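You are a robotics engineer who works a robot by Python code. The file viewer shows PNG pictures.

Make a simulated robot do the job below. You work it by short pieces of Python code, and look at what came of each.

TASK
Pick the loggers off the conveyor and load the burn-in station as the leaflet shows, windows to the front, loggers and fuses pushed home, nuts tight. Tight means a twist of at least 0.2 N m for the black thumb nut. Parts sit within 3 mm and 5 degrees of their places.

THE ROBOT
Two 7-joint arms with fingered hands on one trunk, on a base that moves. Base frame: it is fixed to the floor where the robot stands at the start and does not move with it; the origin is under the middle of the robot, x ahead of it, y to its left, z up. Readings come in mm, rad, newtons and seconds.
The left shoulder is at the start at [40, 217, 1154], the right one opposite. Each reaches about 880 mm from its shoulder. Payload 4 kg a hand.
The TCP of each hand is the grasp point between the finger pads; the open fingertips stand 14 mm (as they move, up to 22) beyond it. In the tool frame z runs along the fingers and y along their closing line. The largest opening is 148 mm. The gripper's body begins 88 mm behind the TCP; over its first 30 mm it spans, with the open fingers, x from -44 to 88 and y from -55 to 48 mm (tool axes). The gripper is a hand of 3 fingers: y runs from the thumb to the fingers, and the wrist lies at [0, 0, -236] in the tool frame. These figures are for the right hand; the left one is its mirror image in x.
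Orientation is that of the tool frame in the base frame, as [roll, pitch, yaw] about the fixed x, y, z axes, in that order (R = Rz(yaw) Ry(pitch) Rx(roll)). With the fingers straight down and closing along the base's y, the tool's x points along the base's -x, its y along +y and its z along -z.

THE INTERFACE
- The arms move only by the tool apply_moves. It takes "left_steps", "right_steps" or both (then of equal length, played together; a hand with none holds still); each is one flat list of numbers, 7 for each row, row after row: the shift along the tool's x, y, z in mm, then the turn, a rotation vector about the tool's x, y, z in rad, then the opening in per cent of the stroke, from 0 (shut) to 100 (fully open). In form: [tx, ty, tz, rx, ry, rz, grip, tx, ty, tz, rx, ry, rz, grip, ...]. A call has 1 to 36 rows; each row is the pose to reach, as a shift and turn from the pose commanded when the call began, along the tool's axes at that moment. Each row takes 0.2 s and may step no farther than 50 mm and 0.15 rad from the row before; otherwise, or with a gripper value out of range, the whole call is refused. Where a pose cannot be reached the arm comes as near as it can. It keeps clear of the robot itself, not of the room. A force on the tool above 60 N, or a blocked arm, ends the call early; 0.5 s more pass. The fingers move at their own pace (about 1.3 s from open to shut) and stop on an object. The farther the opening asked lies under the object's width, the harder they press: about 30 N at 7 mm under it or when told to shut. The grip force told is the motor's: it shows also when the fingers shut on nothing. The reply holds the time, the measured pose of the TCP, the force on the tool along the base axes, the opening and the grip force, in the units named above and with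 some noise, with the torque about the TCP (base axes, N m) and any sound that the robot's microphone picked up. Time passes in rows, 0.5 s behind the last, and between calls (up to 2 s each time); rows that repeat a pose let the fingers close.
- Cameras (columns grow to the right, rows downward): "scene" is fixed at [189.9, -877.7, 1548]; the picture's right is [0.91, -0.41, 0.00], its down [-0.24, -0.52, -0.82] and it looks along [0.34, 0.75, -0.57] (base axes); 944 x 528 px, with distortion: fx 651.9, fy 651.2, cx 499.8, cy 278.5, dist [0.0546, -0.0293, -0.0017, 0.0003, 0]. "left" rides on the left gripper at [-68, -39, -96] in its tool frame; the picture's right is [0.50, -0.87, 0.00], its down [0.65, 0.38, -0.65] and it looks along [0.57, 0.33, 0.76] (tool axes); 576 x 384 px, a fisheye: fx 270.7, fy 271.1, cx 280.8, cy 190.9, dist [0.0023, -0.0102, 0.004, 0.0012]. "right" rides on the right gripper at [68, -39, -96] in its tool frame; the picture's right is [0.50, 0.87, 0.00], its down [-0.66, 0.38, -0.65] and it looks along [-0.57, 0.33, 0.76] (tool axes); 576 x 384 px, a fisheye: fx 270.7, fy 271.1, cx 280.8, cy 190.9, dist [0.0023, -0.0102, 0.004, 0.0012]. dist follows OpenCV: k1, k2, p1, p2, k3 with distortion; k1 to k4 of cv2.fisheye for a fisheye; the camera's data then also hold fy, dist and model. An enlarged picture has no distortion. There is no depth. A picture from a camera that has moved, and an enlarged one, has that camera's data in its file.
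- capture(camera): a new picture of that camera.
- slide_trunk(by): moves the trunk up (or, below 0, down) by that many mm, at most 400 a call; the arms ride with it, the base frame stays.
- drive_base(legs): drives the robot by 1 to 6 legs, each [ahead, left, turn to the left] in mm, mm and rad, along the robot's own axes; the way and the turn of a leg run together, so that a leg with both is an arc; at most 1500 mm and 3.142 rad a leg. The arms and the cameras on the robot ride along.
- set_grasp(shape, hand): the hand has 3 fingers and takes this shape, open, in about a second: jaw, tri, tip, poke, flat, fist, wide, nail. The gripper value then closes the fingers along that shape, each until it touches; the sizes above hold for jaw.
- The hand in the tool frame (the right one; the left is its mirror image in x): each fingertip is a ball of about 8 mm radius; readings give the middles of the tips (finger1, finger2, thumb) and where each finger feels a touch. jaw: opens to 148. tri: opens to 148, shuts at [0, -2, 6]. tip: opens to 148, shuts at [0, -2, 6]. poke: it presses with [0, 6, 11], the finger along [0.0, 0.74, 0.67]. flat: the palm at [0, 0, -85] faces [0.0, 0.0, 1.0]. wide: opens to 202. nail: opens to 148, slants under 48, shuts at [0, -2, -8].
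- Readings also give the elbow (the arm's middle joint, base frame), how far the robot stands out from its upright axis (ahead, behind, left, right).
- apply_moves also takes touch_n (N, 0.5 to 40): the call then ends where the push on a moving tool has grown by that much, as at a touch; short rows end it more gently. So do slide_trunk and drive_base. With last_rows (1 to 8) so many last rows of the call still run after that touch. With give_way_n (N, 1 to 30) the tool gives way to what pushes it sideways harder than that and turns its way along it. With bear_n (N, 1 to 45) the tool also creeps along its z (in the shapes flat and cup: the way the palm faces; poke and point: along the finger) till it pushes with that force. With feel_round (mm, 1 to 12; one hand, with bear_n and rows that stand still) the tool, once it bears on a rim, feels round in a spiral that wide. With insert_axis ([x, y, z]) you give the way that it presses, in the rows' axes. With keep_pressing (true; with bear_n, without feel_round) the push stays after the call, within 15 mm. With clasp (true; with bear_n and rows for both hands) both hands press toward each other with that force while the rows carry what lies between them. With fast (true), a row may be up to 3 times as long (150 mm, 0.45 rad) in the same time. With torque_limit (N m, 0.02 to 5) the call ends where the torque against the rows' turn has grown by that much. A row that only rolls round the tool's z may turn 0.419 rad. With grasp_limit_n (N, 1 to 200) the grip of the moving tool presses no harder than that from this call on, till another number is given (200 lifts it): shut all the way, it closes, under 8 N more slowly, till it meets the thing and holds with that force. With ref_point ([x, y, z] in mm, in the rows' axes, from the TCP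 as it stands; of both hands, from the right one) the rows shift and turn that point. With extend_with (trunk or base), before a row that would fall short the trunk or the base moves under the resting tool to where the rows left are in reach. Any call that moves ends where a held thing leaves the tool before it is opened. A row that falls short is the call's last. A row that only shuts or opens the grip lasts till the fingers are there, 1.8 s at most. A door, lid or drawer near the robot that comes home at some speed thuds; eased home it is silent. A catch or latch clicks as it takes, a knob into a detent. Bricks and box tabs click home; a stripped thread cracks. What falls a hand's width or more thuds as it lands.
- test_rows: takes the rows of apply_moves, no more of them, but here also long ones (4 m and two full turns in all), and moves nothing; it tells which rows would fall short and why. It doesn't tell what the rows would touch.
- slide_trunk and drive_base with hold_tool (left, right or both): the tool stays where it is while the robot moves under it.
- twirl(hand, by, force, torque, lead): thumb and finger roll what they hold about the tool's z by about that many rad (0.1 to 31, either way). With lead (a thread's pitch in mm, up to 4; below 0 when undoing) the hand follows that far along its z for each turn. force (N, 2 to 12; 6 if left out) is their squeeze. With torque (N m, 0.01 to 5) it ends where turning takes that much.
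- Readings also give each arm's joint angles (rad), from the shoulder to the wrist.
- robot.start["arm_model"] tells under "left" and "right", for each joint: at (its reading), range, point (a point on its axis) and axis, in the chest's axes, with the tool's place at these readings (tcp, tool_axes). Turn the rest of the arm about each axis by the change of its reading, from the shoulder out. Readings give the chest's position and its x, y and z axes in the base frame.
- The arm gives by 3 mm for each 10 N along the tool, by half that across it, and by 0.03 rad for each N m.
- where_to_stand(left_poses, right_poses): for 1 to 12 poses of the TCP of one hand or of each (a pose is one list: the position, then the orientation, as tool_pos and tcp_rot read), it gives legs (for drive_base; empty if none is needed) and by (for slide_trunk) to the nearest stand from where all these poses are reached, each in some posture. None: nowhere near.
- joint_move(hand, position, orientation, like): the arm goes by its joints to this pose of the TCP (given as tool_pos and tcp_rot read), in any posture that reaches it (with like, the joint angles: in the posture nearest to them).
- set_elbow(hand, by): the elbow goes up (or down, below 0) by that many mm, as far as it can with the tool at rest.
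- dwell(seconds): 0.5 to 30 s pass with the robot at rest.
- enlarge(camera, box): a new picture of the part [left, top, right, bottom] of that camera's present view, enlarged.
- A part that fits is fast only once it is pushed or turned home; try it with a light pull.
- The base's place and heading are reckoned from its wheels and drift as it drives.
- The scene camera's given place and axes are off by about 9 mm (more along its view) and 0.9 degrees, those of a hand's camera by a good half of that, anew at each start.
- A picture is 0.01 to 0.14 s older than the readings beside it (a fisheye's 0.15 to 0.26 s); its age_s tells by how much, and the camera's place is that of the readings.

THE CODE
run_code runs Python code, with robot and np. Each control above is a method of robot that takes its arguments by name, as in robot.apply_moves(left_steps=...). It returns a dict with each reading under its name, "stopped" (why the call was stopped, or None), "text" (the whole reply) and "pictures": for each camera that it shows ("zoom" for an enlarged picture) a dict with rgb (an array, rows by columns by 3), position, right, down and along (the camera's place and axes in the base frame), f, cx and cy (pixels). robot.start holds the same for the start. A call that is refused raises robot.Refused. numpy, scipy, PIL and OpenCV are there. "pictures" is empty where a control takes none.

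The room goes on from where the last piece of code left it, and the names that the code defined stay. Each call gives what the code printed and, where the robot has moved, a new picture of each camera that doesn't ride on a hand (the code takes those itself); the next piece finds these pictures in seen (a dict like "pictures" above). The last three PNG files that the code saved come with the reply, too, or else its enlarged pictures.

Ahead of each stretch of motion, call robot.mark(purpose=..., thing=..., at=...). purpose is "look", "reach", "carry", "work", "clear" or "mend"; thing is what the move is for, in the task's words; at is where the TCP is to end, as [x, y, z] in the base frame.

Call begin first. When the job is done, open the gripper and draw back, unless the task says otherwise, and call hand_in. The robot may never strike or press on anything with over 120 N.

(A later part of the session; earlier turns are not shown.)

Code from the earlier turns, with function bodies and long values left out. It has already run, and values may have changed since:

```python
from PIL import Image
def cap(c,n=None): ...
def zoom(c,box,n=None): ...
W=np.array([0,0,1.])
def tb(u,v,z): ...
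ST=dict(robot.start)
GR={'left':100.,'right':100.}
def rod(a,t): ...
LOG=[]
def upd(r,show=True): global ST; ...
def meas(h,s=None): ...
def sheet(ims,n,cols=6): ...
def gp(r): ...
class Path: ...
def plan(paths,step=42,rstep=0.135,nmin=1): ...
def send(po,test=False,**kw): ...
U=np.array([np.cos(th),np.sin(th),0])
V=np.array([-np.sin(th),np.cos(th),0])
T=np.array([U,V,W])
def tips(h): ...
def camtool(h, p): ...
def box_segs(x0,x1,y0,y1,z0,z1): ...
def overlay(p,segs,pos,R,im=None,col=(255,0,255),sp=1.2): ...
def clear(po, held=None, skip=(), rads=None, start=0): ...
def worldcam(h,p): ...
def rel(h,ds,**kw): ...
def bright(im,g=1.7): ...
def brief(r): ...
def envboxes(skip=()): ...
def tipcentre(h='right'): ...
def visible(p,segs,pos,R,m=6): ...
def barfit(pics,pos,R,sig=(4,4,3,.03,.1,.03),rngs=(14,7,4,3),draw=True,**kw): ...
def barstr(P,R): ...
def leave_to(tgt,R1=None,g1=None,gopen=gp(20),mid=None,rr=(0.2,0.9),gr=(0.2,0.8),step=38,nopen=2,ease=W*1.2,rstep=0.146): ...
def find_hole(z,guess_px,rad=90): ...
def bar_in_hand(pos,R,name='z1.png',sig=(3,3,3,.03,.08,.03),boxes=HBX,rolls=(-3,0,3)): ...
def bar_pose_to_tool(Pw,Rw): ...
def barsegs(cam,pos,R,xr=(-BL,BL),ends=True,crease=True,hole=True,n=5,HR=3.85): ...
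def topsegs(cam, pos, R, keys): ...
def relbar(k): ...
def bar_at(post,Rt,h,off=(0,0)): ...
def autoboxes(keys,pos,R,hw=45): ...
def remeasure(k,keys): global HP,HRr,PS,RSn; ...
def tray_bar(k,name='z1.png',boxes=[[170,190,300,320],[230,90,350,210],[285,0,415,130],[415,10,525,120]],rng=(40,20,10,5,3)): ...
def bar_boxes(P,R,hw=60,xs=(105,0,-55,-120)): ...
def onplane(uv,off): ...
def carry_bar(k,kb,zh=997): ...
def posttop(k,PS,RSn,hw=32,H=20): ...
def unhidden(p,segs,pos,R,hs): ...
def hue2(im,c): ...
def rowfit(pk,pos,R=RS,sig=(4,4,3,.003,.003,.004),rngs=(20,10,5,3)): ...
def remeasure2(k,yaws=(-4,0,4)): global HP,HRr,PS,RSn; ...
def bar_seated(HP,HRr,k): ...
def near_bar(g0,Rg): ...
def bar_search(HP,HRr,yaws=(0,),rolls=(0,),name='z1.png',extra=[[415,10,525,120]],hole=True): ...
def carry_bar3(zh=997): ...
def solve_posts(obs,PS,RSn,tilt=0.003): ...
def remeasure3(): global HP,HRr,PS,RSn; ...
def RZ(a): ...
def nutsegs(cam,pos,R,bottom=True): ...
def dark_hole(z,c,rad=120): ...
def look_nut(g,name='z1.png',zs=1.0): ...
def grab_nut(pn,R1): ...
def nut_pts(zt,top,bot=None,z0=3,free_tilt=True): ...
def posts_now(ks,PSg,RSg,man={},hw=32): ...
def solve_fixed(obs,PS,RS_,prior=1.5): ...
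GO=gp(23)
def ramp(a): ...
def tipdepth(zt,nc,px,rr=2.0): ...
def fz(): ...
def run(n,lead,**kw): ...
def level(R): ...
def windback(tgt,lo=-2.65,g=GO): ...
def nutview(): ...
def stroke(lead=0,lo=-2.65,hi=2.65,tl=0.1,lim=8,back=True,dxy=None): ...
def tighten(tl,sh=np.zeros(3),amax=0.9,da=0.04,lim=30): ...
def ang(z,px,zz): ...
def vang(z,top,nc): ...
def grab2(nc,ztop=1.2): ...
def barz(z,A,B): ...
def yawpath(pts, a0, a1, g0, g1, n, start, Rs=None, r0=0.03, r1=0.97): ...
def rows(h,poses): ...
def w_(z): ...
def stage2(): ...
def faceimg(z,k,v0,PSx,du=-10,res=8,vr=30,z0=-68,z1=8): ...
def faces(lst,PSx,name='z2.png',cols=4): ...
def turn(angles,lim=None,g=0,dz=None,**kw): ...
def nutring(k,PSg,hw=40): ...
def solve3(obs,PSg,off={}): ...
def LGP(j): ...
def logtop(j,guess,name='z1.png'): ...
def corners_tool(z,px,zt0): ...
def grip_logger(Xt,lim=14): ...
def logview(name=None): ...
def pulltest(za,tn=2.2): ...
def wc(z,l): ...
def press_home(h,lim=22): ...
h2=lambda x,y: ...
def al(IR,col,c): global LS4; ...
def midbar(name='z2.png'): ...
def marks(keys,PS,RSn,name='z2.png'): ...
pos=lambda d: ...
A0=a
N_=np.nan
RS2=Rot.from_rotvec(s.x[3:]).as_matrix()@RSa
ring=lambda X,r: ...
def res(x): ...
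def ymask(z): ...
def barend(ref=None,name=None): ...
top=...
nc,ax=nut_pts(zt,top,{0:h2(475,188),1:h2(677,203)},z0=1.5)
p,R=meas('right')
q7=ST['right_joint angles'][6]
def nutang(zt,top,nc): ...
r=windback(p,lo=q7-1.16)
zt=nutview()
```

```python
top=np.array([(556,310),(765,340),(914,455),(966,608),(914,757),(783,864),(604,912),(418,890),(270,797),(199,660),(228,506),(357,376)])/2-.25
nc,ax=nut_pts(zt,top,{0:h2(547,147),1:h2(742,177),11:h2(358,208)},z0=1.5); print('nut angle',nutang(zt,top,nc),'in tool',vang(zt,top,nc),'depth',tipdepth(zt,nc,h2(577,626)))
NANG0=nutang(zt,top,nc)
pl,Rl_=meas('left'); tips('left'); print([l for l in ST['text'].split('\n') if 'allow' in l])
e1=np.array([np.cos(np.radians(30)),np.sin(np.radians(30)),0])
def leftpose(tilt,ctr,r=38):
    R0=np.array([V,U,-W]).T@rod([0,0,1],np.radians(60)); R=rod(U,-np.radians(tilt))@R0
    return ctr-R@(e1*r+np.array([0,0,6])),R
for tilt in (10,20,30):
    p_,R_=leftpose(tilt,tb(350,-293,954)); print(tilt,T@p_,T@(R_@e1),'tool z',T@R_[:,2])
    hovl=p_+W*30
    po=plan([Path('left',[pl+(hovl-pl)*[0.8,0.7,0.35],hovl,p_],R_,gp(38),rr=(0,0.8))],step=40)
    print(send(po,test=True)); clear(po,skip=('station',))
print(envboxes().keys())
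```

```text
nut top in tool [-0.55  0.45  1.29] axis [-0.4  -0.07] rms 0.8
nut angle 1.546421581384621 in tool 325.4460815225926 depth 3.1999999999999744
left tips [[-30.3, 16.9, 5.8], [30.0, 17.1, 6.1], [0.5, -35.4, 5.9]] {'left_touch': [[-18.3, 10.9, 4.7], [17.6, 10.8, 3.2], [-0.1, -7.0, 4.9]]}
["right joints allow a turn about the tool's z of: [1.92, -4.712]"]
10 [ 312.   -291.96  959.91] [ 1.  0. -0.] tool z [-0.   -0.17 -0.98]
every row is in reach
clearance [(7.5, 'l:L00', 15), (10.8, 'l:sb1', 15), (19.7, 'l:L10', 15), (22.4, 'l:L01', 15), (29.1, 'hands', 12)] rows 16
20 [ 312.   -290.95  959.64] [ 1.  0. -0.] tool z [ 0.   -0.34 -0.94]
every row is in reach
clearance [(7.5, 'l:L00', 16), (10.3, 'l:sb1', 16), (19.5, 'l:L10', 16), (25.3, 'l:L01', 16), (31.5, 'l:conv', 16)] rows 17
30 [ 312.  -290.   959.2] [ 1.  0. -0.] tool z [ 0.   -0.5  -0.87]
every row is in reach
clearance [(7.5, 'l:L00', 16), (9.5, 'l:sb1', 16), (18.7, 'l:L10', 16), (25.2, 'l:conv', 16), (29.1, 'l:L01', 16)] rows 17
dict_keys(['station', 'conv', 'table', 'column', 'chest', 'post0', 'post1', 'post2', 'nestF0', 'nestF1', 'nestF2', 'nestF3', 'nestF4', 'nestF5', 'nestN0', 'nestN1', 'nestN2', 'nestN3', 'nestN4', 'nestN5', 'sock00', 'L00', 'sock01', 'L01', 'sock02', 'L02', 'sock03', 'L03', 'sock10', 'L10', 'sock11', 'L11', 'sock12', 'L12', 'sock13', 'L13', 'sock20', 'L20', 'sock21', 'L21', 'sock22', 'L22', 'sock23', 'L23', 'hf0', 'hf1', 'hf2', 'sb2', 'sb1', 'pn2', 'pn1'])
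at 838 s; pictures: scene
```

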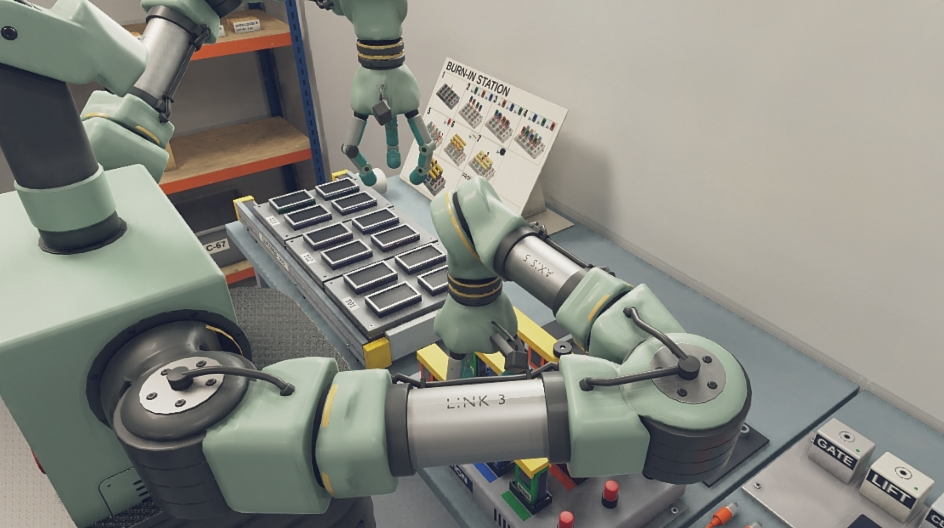

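```python
pL,RL2=leftpose(20,tb(351,-293,954)); hovl=pL+W*30
po=plan([Path('left',[pl+(hovl-pl)*[0.8,0.7,0.35],hovl],RL2,gp(38),rr=(0,0.9))],step=40); po['left']+=[po['left'][-1]]
t=send(po,test=True); cl=clear(po,skip=('station',))
if t.startswith('every') and cl>12:
    robot.mark(purpose='reach',thing='front clamp bar (steady its left end)',at=list(hovl))
    r=send(po); tips('left'); L=cap('left','l.png')
    zl=worldcam('left',zoom('left',[205,90,365,250])); im=bright(zl['rgb'],1.3).copy()
    Rbar=np.array([RS2[:,1],-RS2[:,0],RS2[:,2]]).T; Pbar=tb(324,-407.5,958)
    im=overlay(zl,box_segs(-125,125,-14.5,14.5,-13,0),Pbar,Rbar,im=im,sp=1.0); Image.fromarray(im).resize((1152,1152),Image.BICUBIC).save('z1.png')
```

```text
clearance [(25.6, 'l:L00', 14), (27.5, 'l:sb1', 14), (29.1, 'hands', 14), (36.9, 'l:L10', 15), (43.9, 'l:L01', 14)] rows 16
t=841.1 stopped=None
 L [ 313.3 -291.8  992. ] F=[-0.5  0.1 -0.2] open=59.3 gf=0.1 margin=0.28
 R [ 324.  -407.2  974.2] F=[ 0.2  0.7 -0.7] open=29.7 gf=0.0 margin=0.16
left tips [[-33.0, 17.6, 6.2], [32.8, 19.9, 5.9], [0.5, -37.8, 6.1]] {'left_touch': [[-18.3, 10.9, 4.7], [17.6, 10.8, 3.2], [-0.1, -7.0, 4.9]]}
at 841 s; pictures: scene, l.png, z1.png
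```

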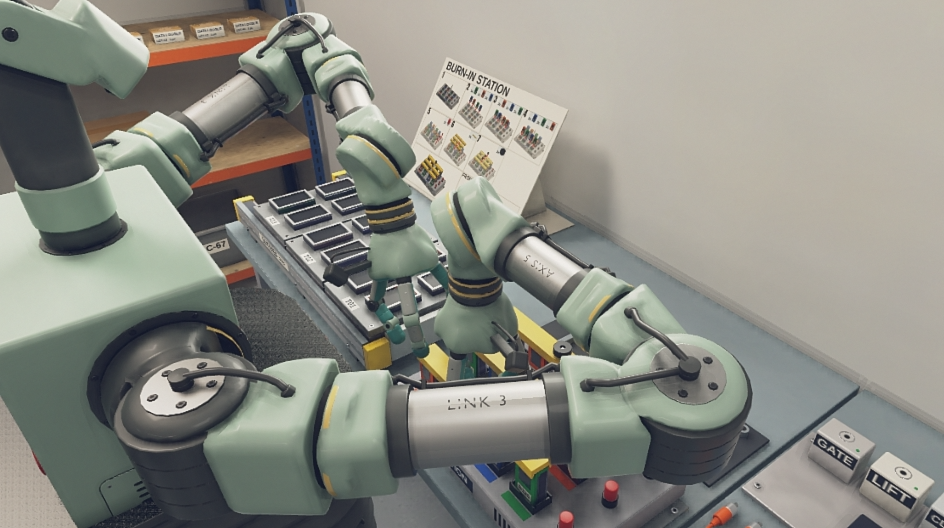

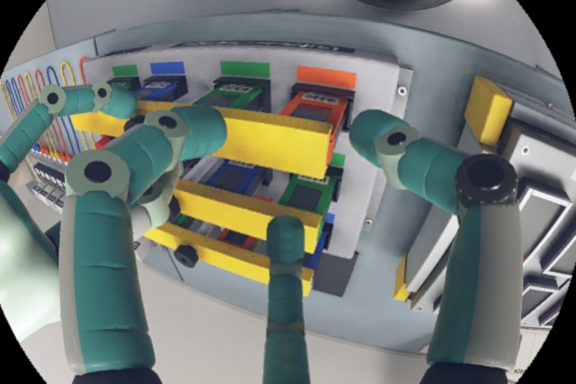

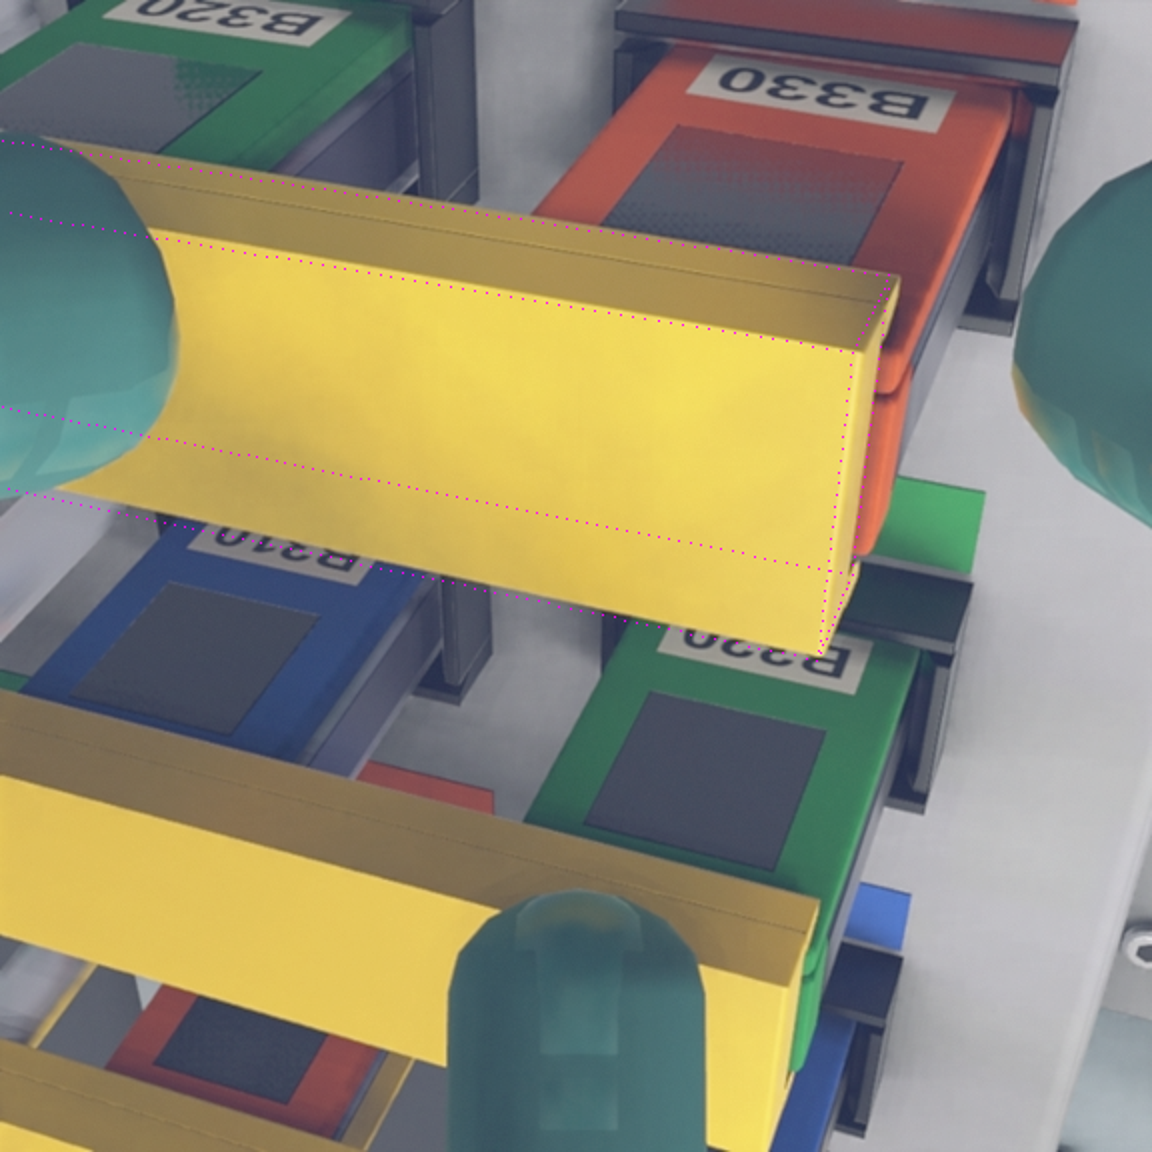

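```python
p,R=meas('left'); tg=leftpose(20,tb(349.5,-293,952))[0]; d=tg-p; g=GR['left']; print(T@d)
robot.mark(purpose='reach',thing='front clamp bar (steady its left end)',at=list(tg-U*6))
r=send({'left':[(p+d*a,RL2,g) for a in (.15,.45,.78,.95,1)]},touch_n=4)
if not r['stopped']:
    r=rel('left',[(-U*x,g) for x in np.arange(0.8,9.7,0.8)],touch_n=1.5); tips('left')
    r=upd(robot.dwell(seconds=0.5),False); brief(r); print(T@np.array(r['left_mean force']) if 'left_mean force' in r else None)
barend(); cap('left','l.png'); zl=worldcam('left',zoom('left',[225,130,345,250])); Image.fromarray(bright(zl['rgb'],1.3)).save('z1.png')
```

```text
[ -1.82   0.9  -34.36]
t=843.1 stopped=None
 L [ 310.7 -291.2  955.1] F=[-0.3  0.1  0.2] open=59.3 gf=0.1 margin=0.26
 R [ 324.  -407.2  974.2] F=[-0.4  0.1 -0.6] open=29.7 gf=0.0 margin=0.16
t=846.3 stopped=stopped in row 12 (left hand): the force on the tool changed by as much as was asked; the commanded pose now lies on the row's line, as far along as the tool got
 L [ 303.4 -291.5  956.8] F=[2.4 0.3 0.8] open=59.1 gf=0.0 margin=0.23
 R [ 324.1 -407.1  974.1] F=[-0.1 -0.3  0.2] open=29.7 gf=0.2 margin=0.16
left tips [[-33.0, 17.6, 6.2], [33.9, 19.0, 6.7], [0.5, -37.8, 6.1]] {'left_touch': [None, [27.9, 16.5, 7.7], None]}
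t=846.8 stopped=None
 L [ 303.6 -291.4  956.7] F=[ 2.8 -0.2  0.3] open=59.5 gf=0.1 margin=0.23
 R [ 324.2 -407.2  974.1] F=[ 1.3 -0.1 -0.2] open=29.7 gf=0.0 margin=0.16
  >> left_mean force: [1.84, 1.01, 0.16]
  >> right_mean force: [0.02, 0.04, 0.25]
[2.01 0.61 0.16]
bar end shift px [ 2.74 -0.69] = 0.35 mm in u rms 0.024
at 847 s; pictures: scene, l.png, z1.png
```

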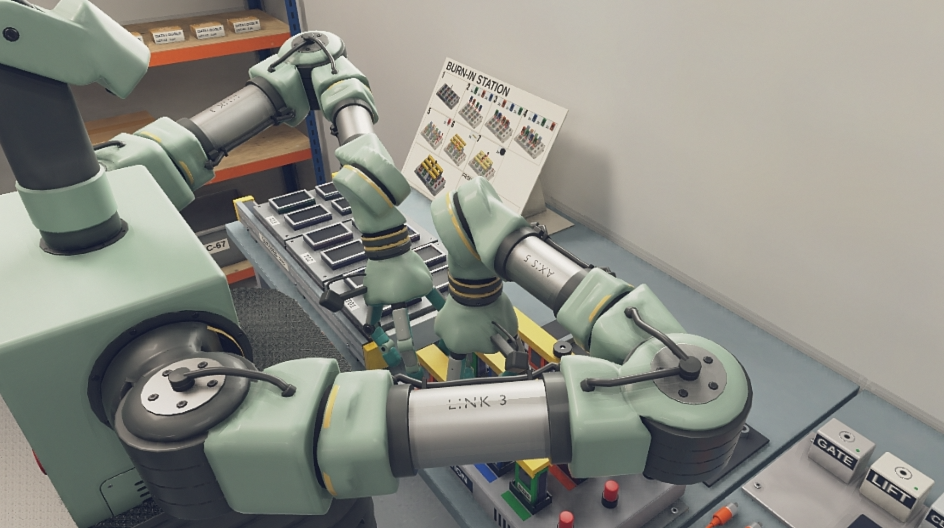

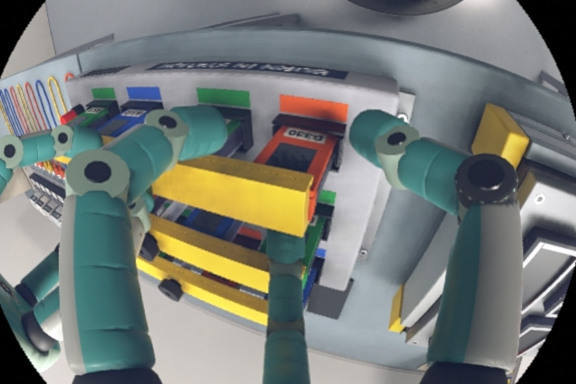

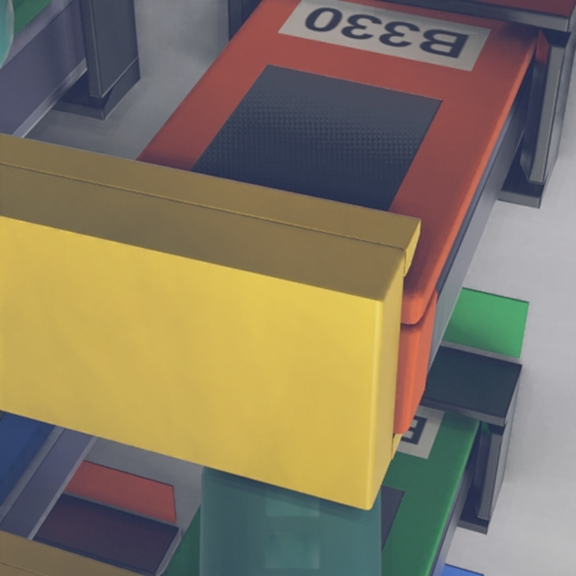

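```python
pl,Rl_=meas('left'); p,R=meas('right'); sh=R@np.array([1.1,-0.55,0]); R1=R@rod([0,0,1],0.19); gl=GR['left']
robot.mark(purpose='work',thing='black thumb nut (front)',at=list(p+sh))
Rh=R@rod([0,0,1],0.1)
po={'right':[(p+sh*0.6,Rh,GO),(p+sh,R1,GO),(p+sh,R1,GO),(p+sh,R1,0),(p+sh,R1,0),(p+sh,R1,0)],'left':[(pl+U*0.6,Rl_,gl)]*6}
r=send(po,grasp_limit_n=12); tips('right'); tips('left'); print(ST['right_ft_torque'],tipcentre()); barend(); zt=nutview()
```

```text
t=849.1 stopped=None
 L [ 304.4 -292.1  955.5] F=[ 1.7 -0.5 -0.3] open=59.3 gf=0.0 margin=0.24
 R [ 323.1 -408.4  975. ] F=[-1.1  0.1 -1. ] open=20.4 gf=8.4 margin=0.16
  >> left_mean force: [2.49, 0.43, -0.28]
  >> right_mean force: [-0.88, -0.16, 0.33]
right tips [[15.9, 7.7, 6.3], [-15.4, 9.4, 5.6], [1.0, -17.1, 5.7]] {'right_touch': [[11.6, 7.2, 6.4], [-12.1, 6.2, 6.0], [-1.1, -12.8, 4.8]]}
left tips [[-33.0, 17.6, 6.2], [33.0, 19.1, 5.8], [0.5, -37.8, 6.1]] {'left_touch': [None, [26.9, 15.9, 5.9], None]}
[-0.04, 0.0, 0.04] (array([-0.19,  0.49]), np.float64(17.62969434357173))
bar end shift px [ 2.68 -0.62] = 0.34 mm in u rms 0.016
at 849 s; pictures: scene, z1.png
```

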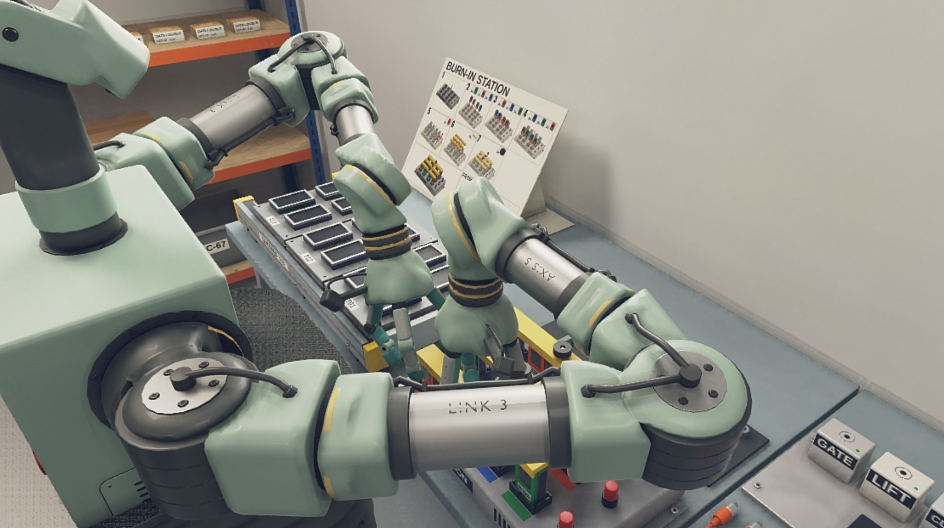

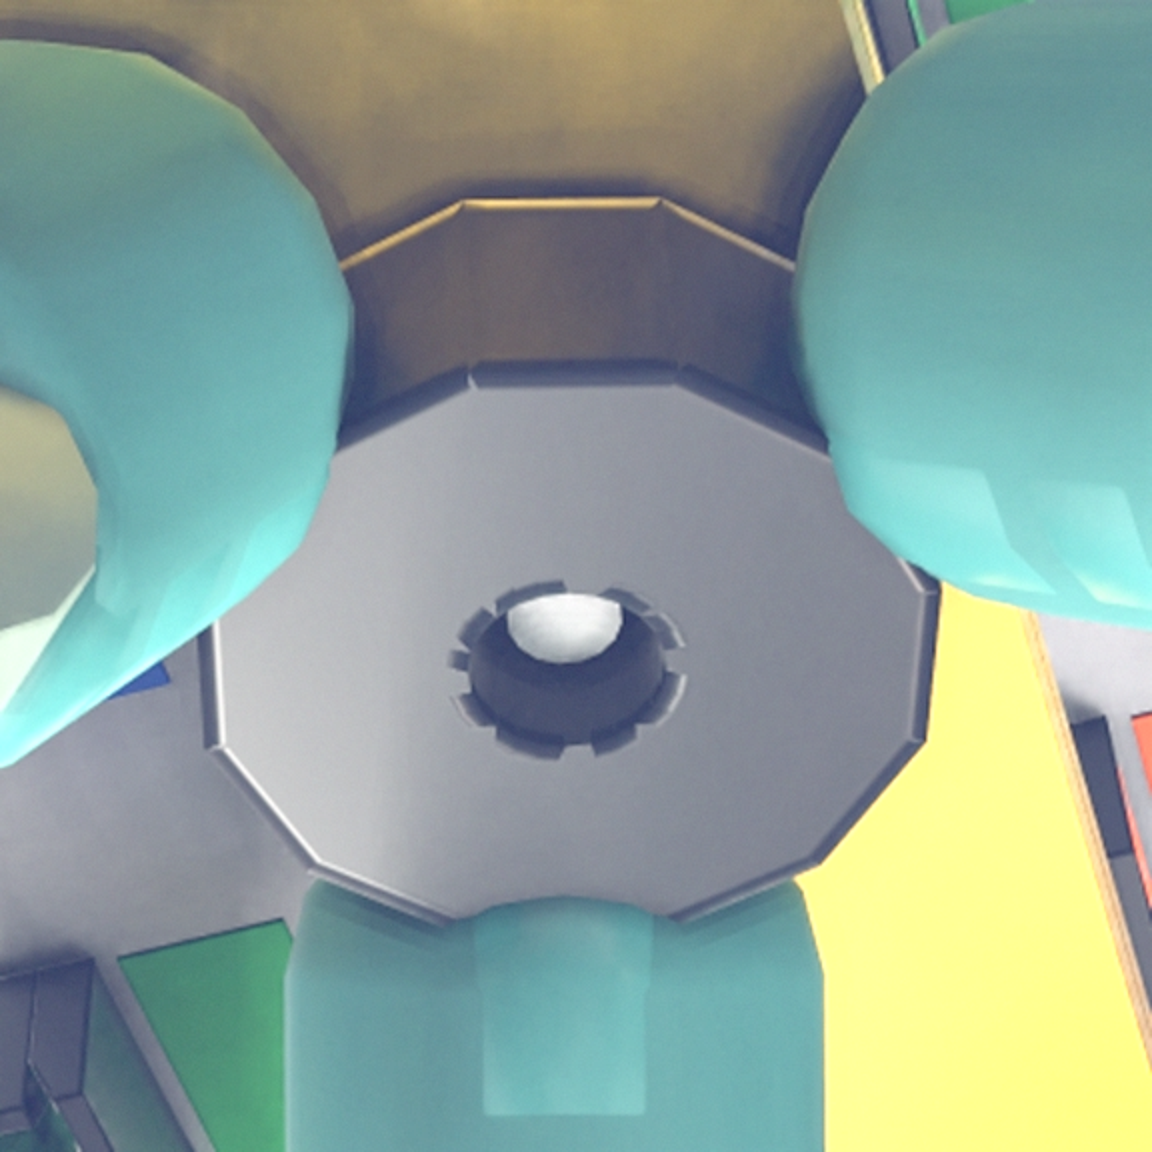

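```python
top=np.array([(468,364),(680,360),(N_,N_),(940,585),(925,741),(821,866),(N_,N_),(N_,N_),(307,871),(205,749),(N_,N_),(N_,N_)])/2-.25
nc,ax=nut_pts(zt,top,{0:h2(462,200),1:h2(661,198)},z0=1.5); print('nut angle before',nutang(zt,top,nc))
r=tighten(0.22,amax=0.7,da=0.025,lim=28); barend(); zt=nutview()
```

```text
nut top in tool [-2.43  1.04  1.74] axis [-1.15  0.14] rms 0.6
nut angle before 1.5293618241530993
t=860.0 stopped=stopped in row 31 (right hand): the torque grew by the amount asked; the commanded pose is now the measured one
 L [ 302.8 -292.3  955. ] F=[2.9 0.1 0.1] open=59.6 gf=0.0 margin=0.23
 R [ 325.5 -407.5  974.9] F=[-0.1 -4.3  1.5] open=20.3 gf=27.7 margin=0.16
  >> heard: pop, pop
right tips [[15.9, 7.7, 6.3], [-9.5, -12.8, -3.1], [-0.5, -15.9, 3.4]] {'right_touch': [[11.2, 5.8, 6.2], [-5.7, -12.4, 1.7], [-1.3, -12.4, 2.8]]}
turned 0.6740000000000004 q7 2.393 torque [0.07, 0.04, 0.05] force [0.8, -4.2, 1.5]
bar end shift px [ 4.22 -1.6 ] = 0.53 mm in u rms 0.016
at 860 s; pictures: scene, z1.png
```

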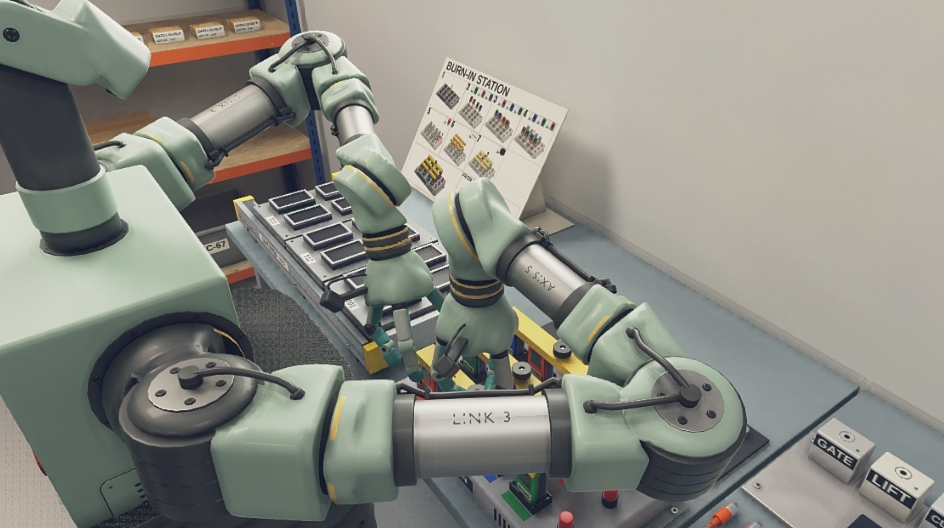

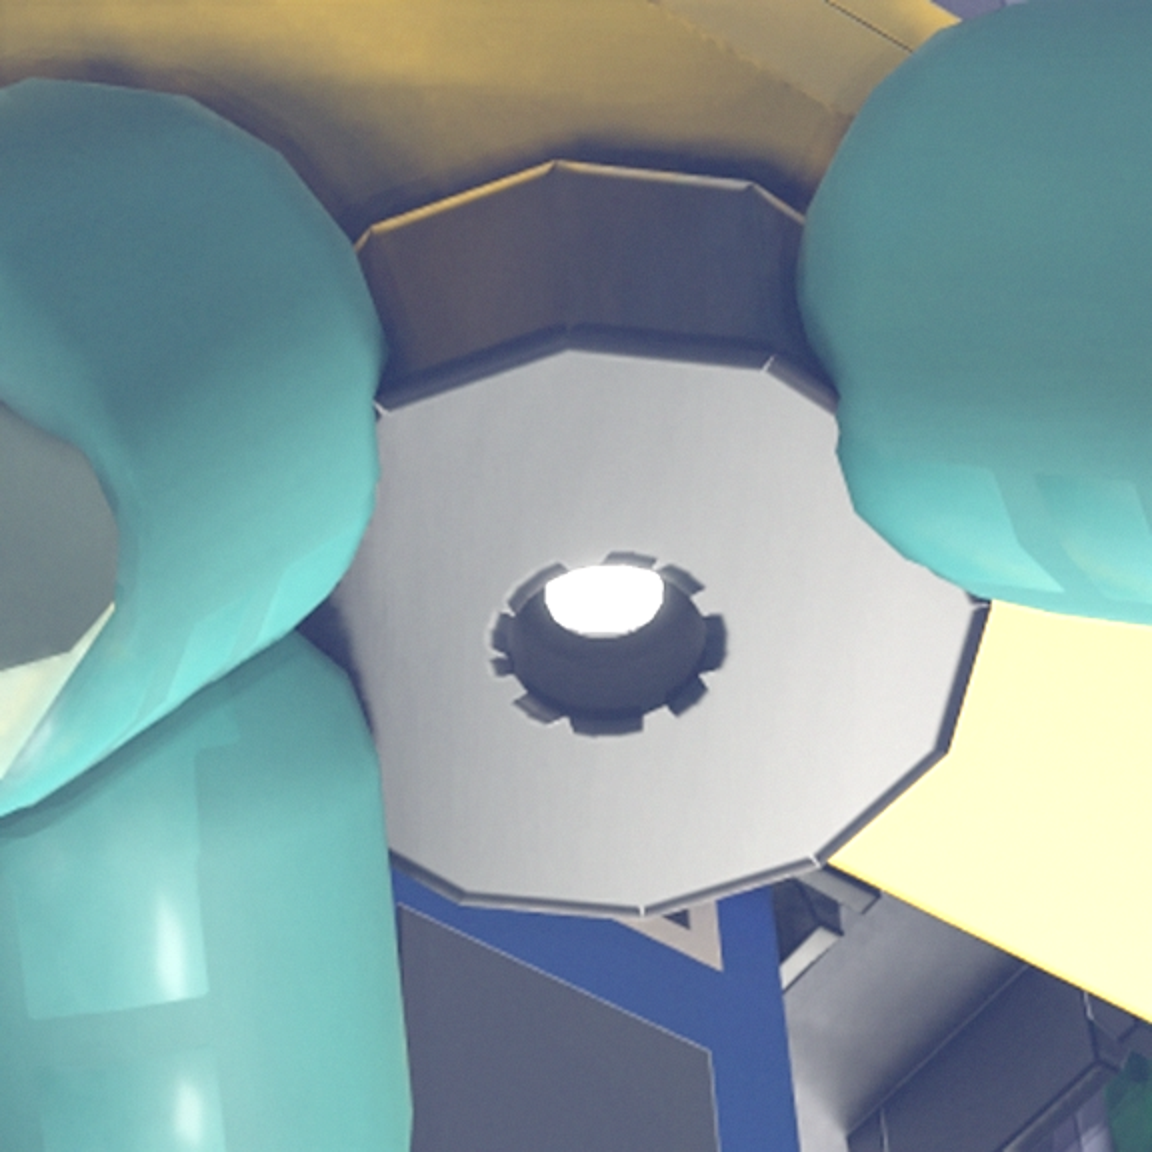

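```python
print(LOG[-1]['text'])
cap('left','l.png'); zl2=worldcam('left',zoom('left',[225,130,345,250]))
sheet([bright(zl['rgb'],1.3),bright(zl2['rgb'],1.3)],'z1.png',2)
cap('scene'); a=zoom('scene',[500,435,570,480]); sheet([bright(A0['rgb'],1.5)[400:523,200:700],bright(a['rgb'],1.5)[400:523,200:700]],'z2.png',1)
Image.open('z2.png').resize((1500,738),Image.BICUBIC).save('z2.png')
top=np.array([(567,324),(774,356),(N_,N_),(990,604),(949,752),(820,866),(642,917),(461,903),(N_,N_),(N_,N_),(N_,N_),(373,398)])/2-.25
nc,ax=nut_pts(zt,top,{0:h2(556,160),1:h2(752,184),11:h2(371,229)},z0=1.5); print('nut angle after',nutang(zt,top,nc),'in tool',vang(zt,top,nc),'depth',tipdepth(zt,nc,h2(603,635)))
```

```text
time_s: 860.0
left_tool_pos: [356.6, -223.5, 955.0]
left_tcp_rot: [2.834, 0.176, 0.698]
left_ft_force: [2.8, 0.7, 0.1]
left_ft_torque: [0.01, -0.01, 0.01]
left_opening: 59.6
left_gripper_force: 0.0
left_shape: jaw
left_fingertips: [[-33.0, 17.6, 6.2], [32.3, 18.4, 5.6], [0.5, -37.8, 6.1]]
left_touch: [-, [28.6, 15.1, 5.9], -]
left_joint angles: [1.841, 0.34, -1.773, 2.281, -1.888, 1.159, -2.576]
left_elbow: [334.5, 128.8, 1245.7]
right_tool_pos: [402.6, -331.6, 974.9]
right_tcp_rot: [3.134, 0.004, -2.853]
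right_ft_force: [0.8, -4.2, 1.5]
right_ft_torque: [0.07, 0.04, 0.05]
right_opening: 20.3
right_gripper_force: 27.7
right_shape: tip
right_fingertips: [[15.9, 7.7, 6.3], [-9.5, -12.8, -3.1], [-0.5, -15.9, 3.4]]
right_touch: [[11.2, 5.8, 6.2], [-5.7, -12.4, 1.7], [-1.3, -12.4, 2.8]]
right_joint angles: [1.525, 0.686, -1.279, 2.354, -2.206, 2.222, 2.393]
right_elbow: [454.5, -598.1, 1149.1]
right joints allow a turn about the tool's z of: [1.047, -5.585]
trunk travel left (down, up): [-326.0, 180.0]
robot x, y, heading: [31.0, -264.0, 0.221]
stands out: [457.0, 276.0, 378.0, 499.0]
chest position: [36.8, -258.8, 1154.5]
chest axes: [[0.9756, 0.2197, -0.0045], [-0.2197, 0.9756, 0.0015], [0.0047, -0.0005, 1.0]]
heard: pop, pop
stopped in row 31 (right hand): the torque grew by the amount asked; the commanded pose is now the measured one
nut top in tool [-0.66  1.57  1.5 ] axis [-0.09 -0.33] rms 1.0
nut angle after 18.27318245668215 in tool 322.8983826673408 depth 3.299999999999974
at 860 s; pictures: l.png, z1.png, z2.png
```

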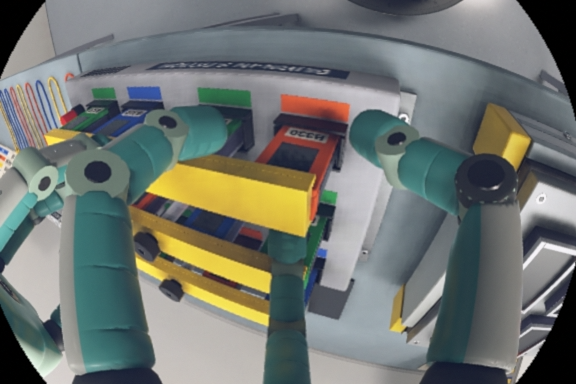

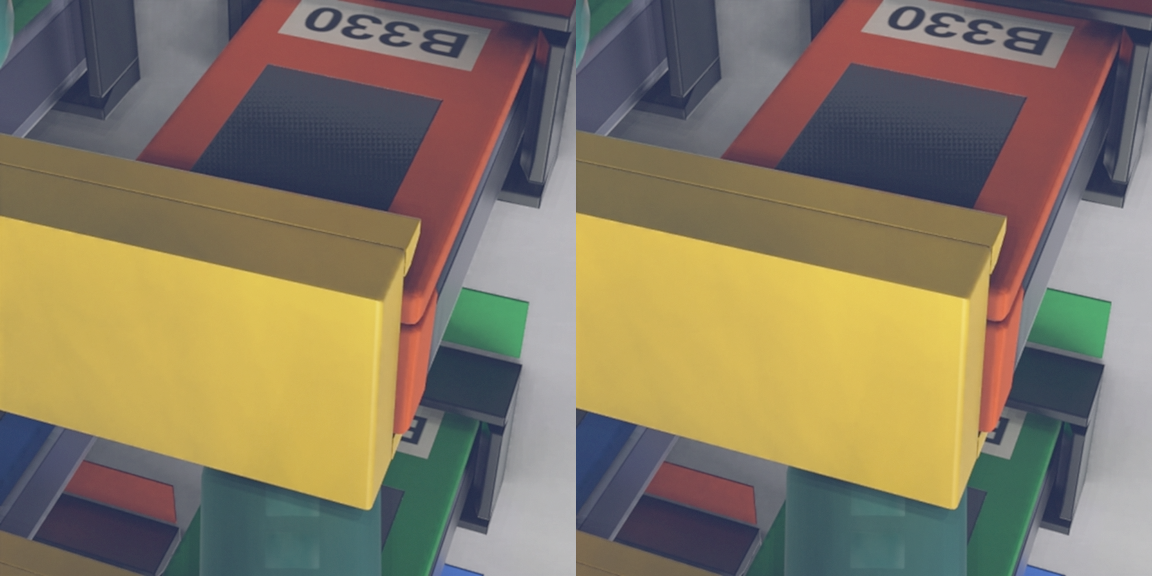

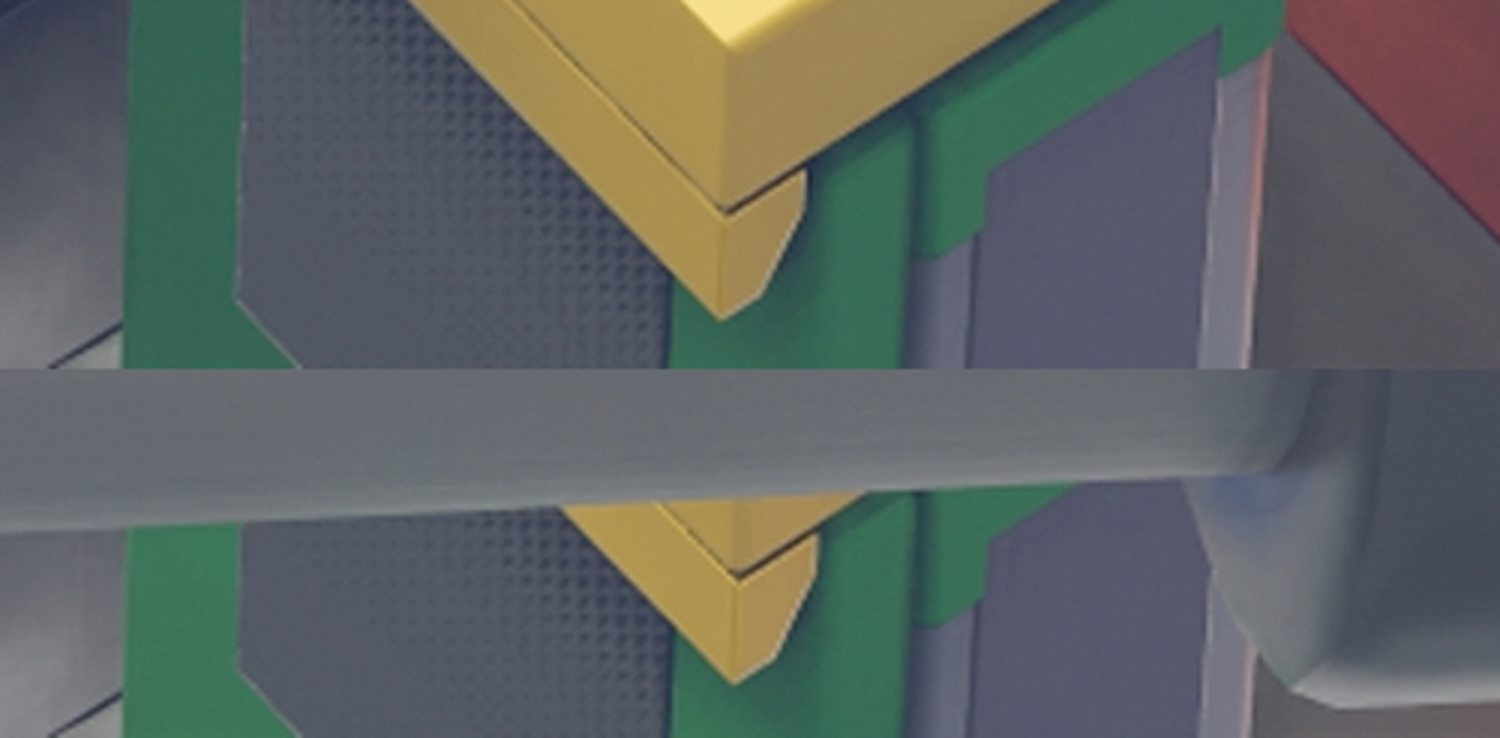

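```python
pl,Rl_=meas('left'); p,R=meas('right'); gl=GR['left']
parkL=tb(335,-125,1065)
P=Path('left',[pl+U*7+W*25+V*6,pl+U*9+W*70+V*40,parkL],Rl_,gl,start=(pl+U*7,Rl_)); pp=plan([P],step=40)['left']
Lr=[(pl+U*3.5,Rl_,gl),(pl+U*7,Rl_,gl)]+pp
sh=R@np.array([0.5,0.3,0]); Rr=level(R)
Rrw=[(p,R,0),(p,R,GO),(p,R,GO),(p,R,GO)]+[(p+sh-W*0.9,Rr@rod([0,0,1],0.07),GO)]+[(p+sh-W*0.9,Rr@rod([0,0,1],0.14),GO)]*(len(Lr)-5)
po={'left':Lr,'right':Rrw}; print([tuple(int(round(y)) for y in T@x[0]) for x in Lr])
t=send(po,test=True); print(t); cl=clear({'left':Lr},start=3,skip=('station',))
if t.startswith('every') and cl>7:
    robot.mark(purpose='mend',thing='black thumb nut (front)',at=list(p+sh))
    r=send(po); tips('right'); barend(); zt=nutview()
```

```text
[(306, -292, 955), (310, -292, 955), (310, -288, 970), (311, -269, 1002), (315, -238, 1023), (321, -203, 1038), (327, -168, 1051), (333, -138, 1061), (335, -125, 1065)]
left hand would fall short: row 7, 8, 9 (row 7: joint 7 at its end (1 is at the shoulder); short by 28.0 mm and 0.0 rad; another posture of the arm reaches the last pose; with extend_with the robot looks for a place from which the rows are in reach)
left fingertips at the last pose, as now bent (base frame): [[342.0, -88.0, 1071.0], [392.0, -46.0, 1059.0], [331.0, -28.0, 1048.0]]
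right fingertips at the last pose, as now bent (base frame): [[385.0, -323.0, 967.0], [413.0, -340.0, 976.0], [404.0, -345.0, 969.0]]
clearance [(22.6, 'l:L00', 3), (26.5, 'l:sb1', 3), (35.9, 'l:L10', 3), (42.2, 'l:conv', 3), (49.1, 'l:L01', 3)] rows 9
at 860 s; pictures: scene
```

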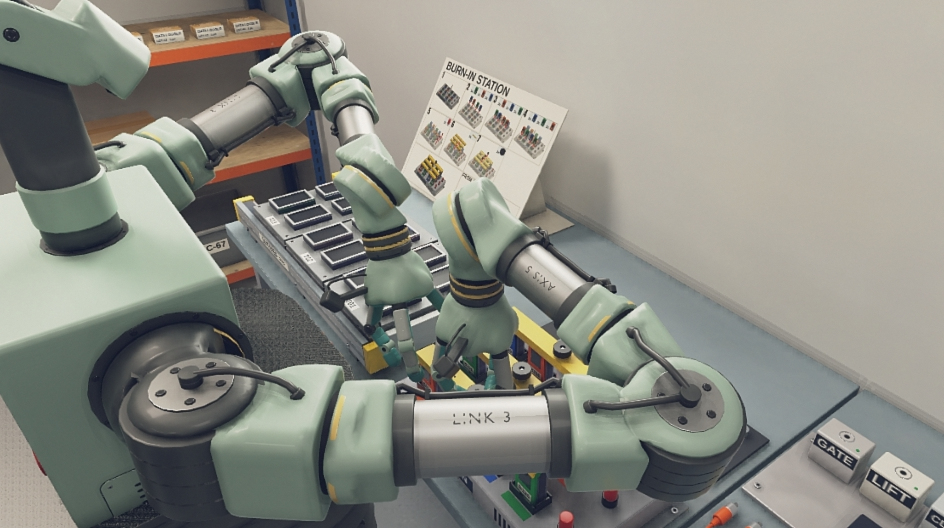

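```python
Rpark=np.array([V,U,-W]).T@rod([0,0,1],np.radians(8)); parkL=tb(380,-110,1110)
P=Path('left',[pl+U*7+W*25+V*6,pl+U*12+W*80+V*40,parkL],Rpark,gl,rr=(0.12,1.0),start=(pl+U*7,Rl_)); pp=plan([P],step=40,rstep=0.145)['left']
Lr=[(pl+U*3.5,Rl_,gl),(pl+U*7,Rl_,gl)]+pp
Rrw=[(p,R,0),(p,R,GO),(p,R,GO),(p,R,GO)]+[(p+sh-W*0.9,Rr@rod([0,0,1],0.07),GO)]+[(p+sh-W*0.9,Rr@rod([0,0,1],0.14),GO)]*(len(Lr)-5)
po={'left':Lr,'right':Rrw}; print([tuple(int(round(y)) for y in T@x[0]) for x in Lr])
t=send(po,test=True); print(t); cl=clear({'left':Lr},start=2,skip=('station',))
if t.startswith('every') and cl>6:
    robot.mark(purpose='mend',thing='black thumb nut (front)',at=list(p+sh))
    r=send(po); tips('right'); barend(); zt=nutview()
```

```text
[(306, -292, 955), (310, -292, 955), (310, -290, 962), (310, -286, 976), (311, -276, 996), (314, -262, 1016), (321, -243, 1032), (330, -223, 1045), (338, -203, 1058), (347, -183, 1070), (356, -162, 1082), (366, -141, 1093), (373, -126, 1102), (378, -115, 1107), (380, -110, 1110)]
every row is in reach
clearance [(5.3, 'l:L00', 2), (11.3, 'l:sb1', 2), (20.4, 'l:L10', 2), (26.4, 'l:L01', 2), (30.8, 'l:conv', 2)] rows 15
at 860 s; pictures: scene
```

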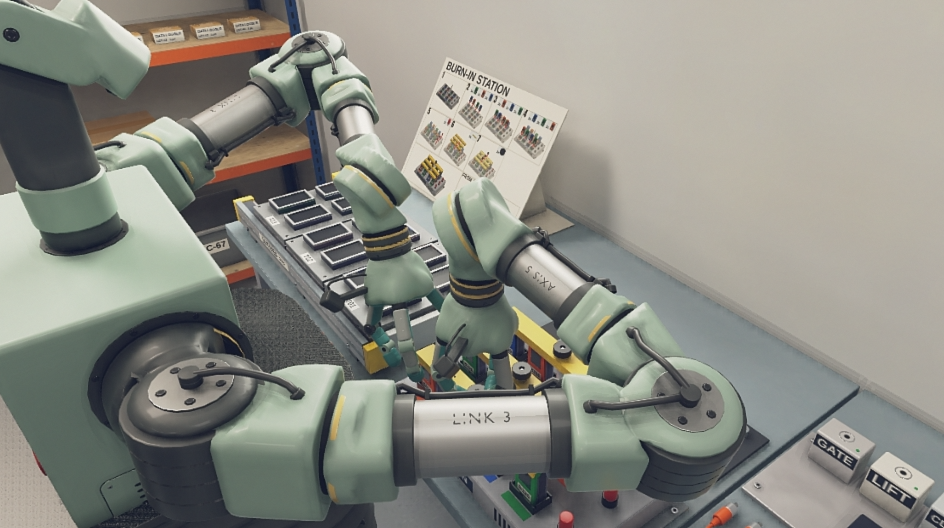

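```python
robot.mark(purpose='mend',thing='black thumb nut (front)',at=list(p+sh))
r=send(po); tips('right'); barend(); zt=nutview()
```

```text
t=864.3 stopped=None
 L [ 381.6 -110.6 1110.4] F=[0.6 0.3 0.8] open=59.1 gf=0.2 margin=0.38
 R [ 325.2 -405.5  973.8] F=[ 1.6 -3.6  1.7] open=28.8 gf=0.1 margin=0.16
right tips [[19.8, 10.5, 5.7], [-14.3, -10.4, -2.2], [0.9, -20.4, 3.5]] {'right_touch': [None, [-9.6, -7.8, 0.9], [0.7, -15.7, 4.2]]}
bar end shift px [-0.8   0.86] = -0.10 mm in u rms 0.009
at 864 s; pictures: scene, z1.png
```

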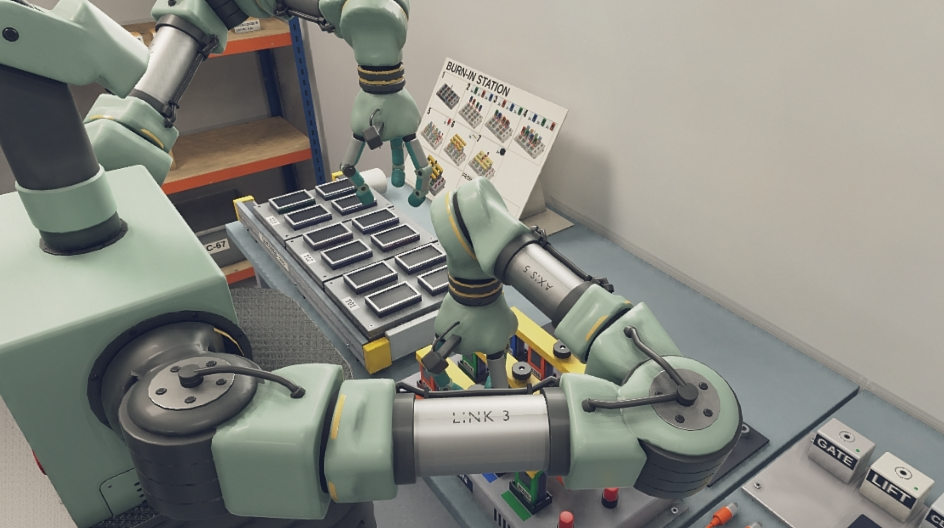

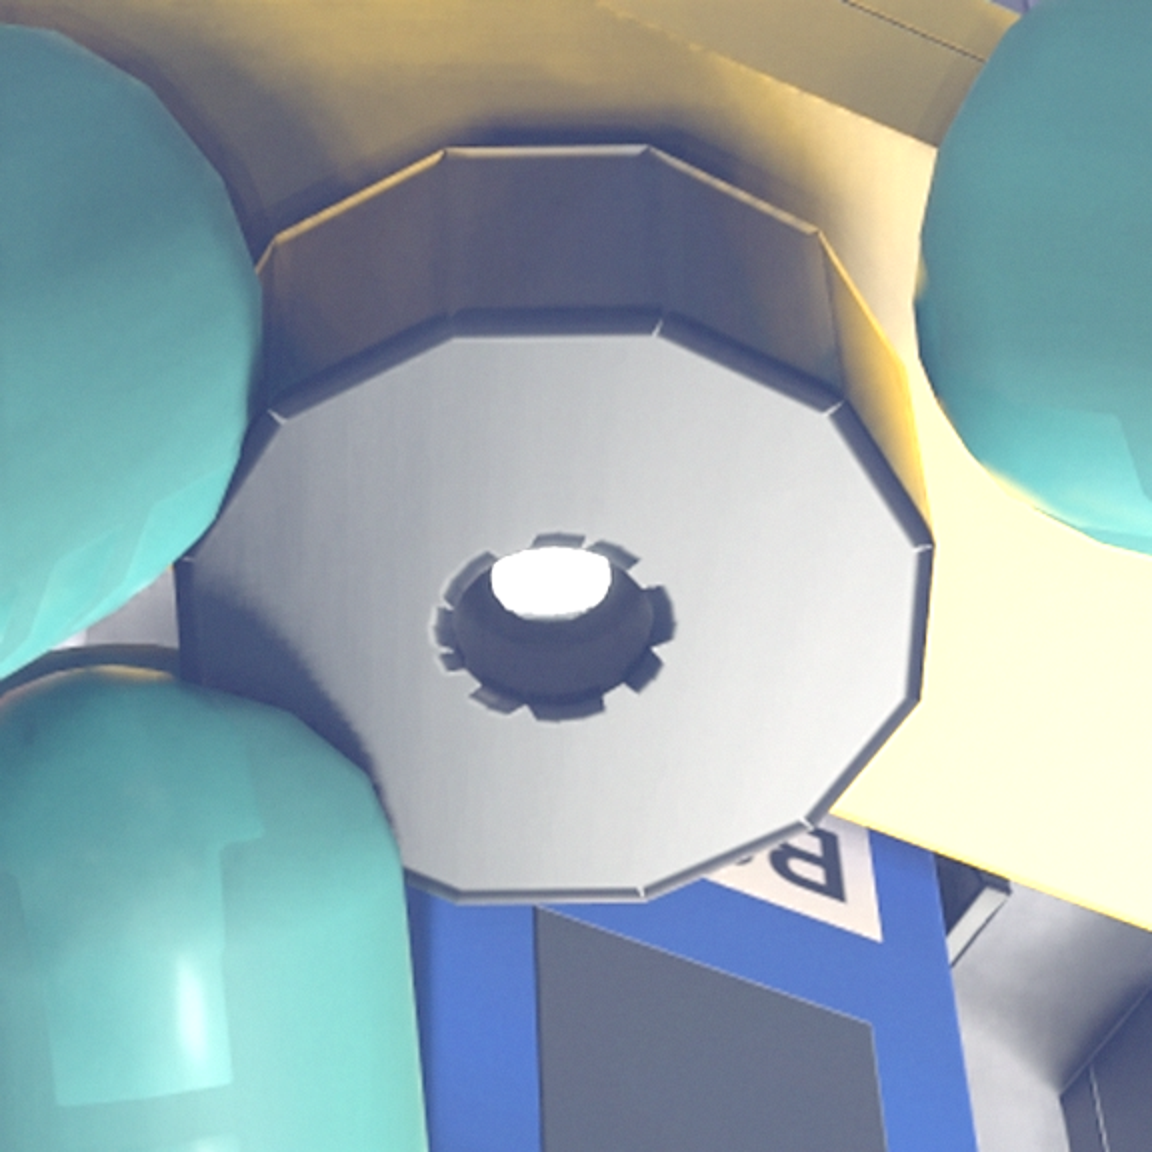

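```python
p,R=meas('right'); r=send({'right':[(p,R,gp(31))]*3+[(p,R,gp(24))]*2}); tips('right'); print(ST['right_ft_torque']); barend(name='z2.png'); zt=nutview()
```

```text
t=867.4 stopped=None
 L [ 381.3 -110.7 1110.1] F=[-1.1 -0.5 -0.3] open=59.1 gf=0.1 margin=0.38
 R [ 327.3 -406.2  972.6] F=[-0.6  0.  -0.4] open=31.5 gf=0.1 margin=0.17
  >> left_mean force: [-0.17, -0.06, 0.06]
  >> right_mean force: [0.11, -0.26, 0.21]
right tips [[20.8, 12.3, 6.2], [-21.0, 11.2, 6.2], [0.1, -23.4, 6.8]] {'right_touch': [None, [-9.6, -7.8, 0.9], [0.7, -15.7, 4.2]]}
[0.04, 0.02, -0.02]
bar end shift px [-0.81  0.6 ] = -0.10 mm in u rms 0.013
at 867 s; pictures: scene, z2.png, z1.png
```

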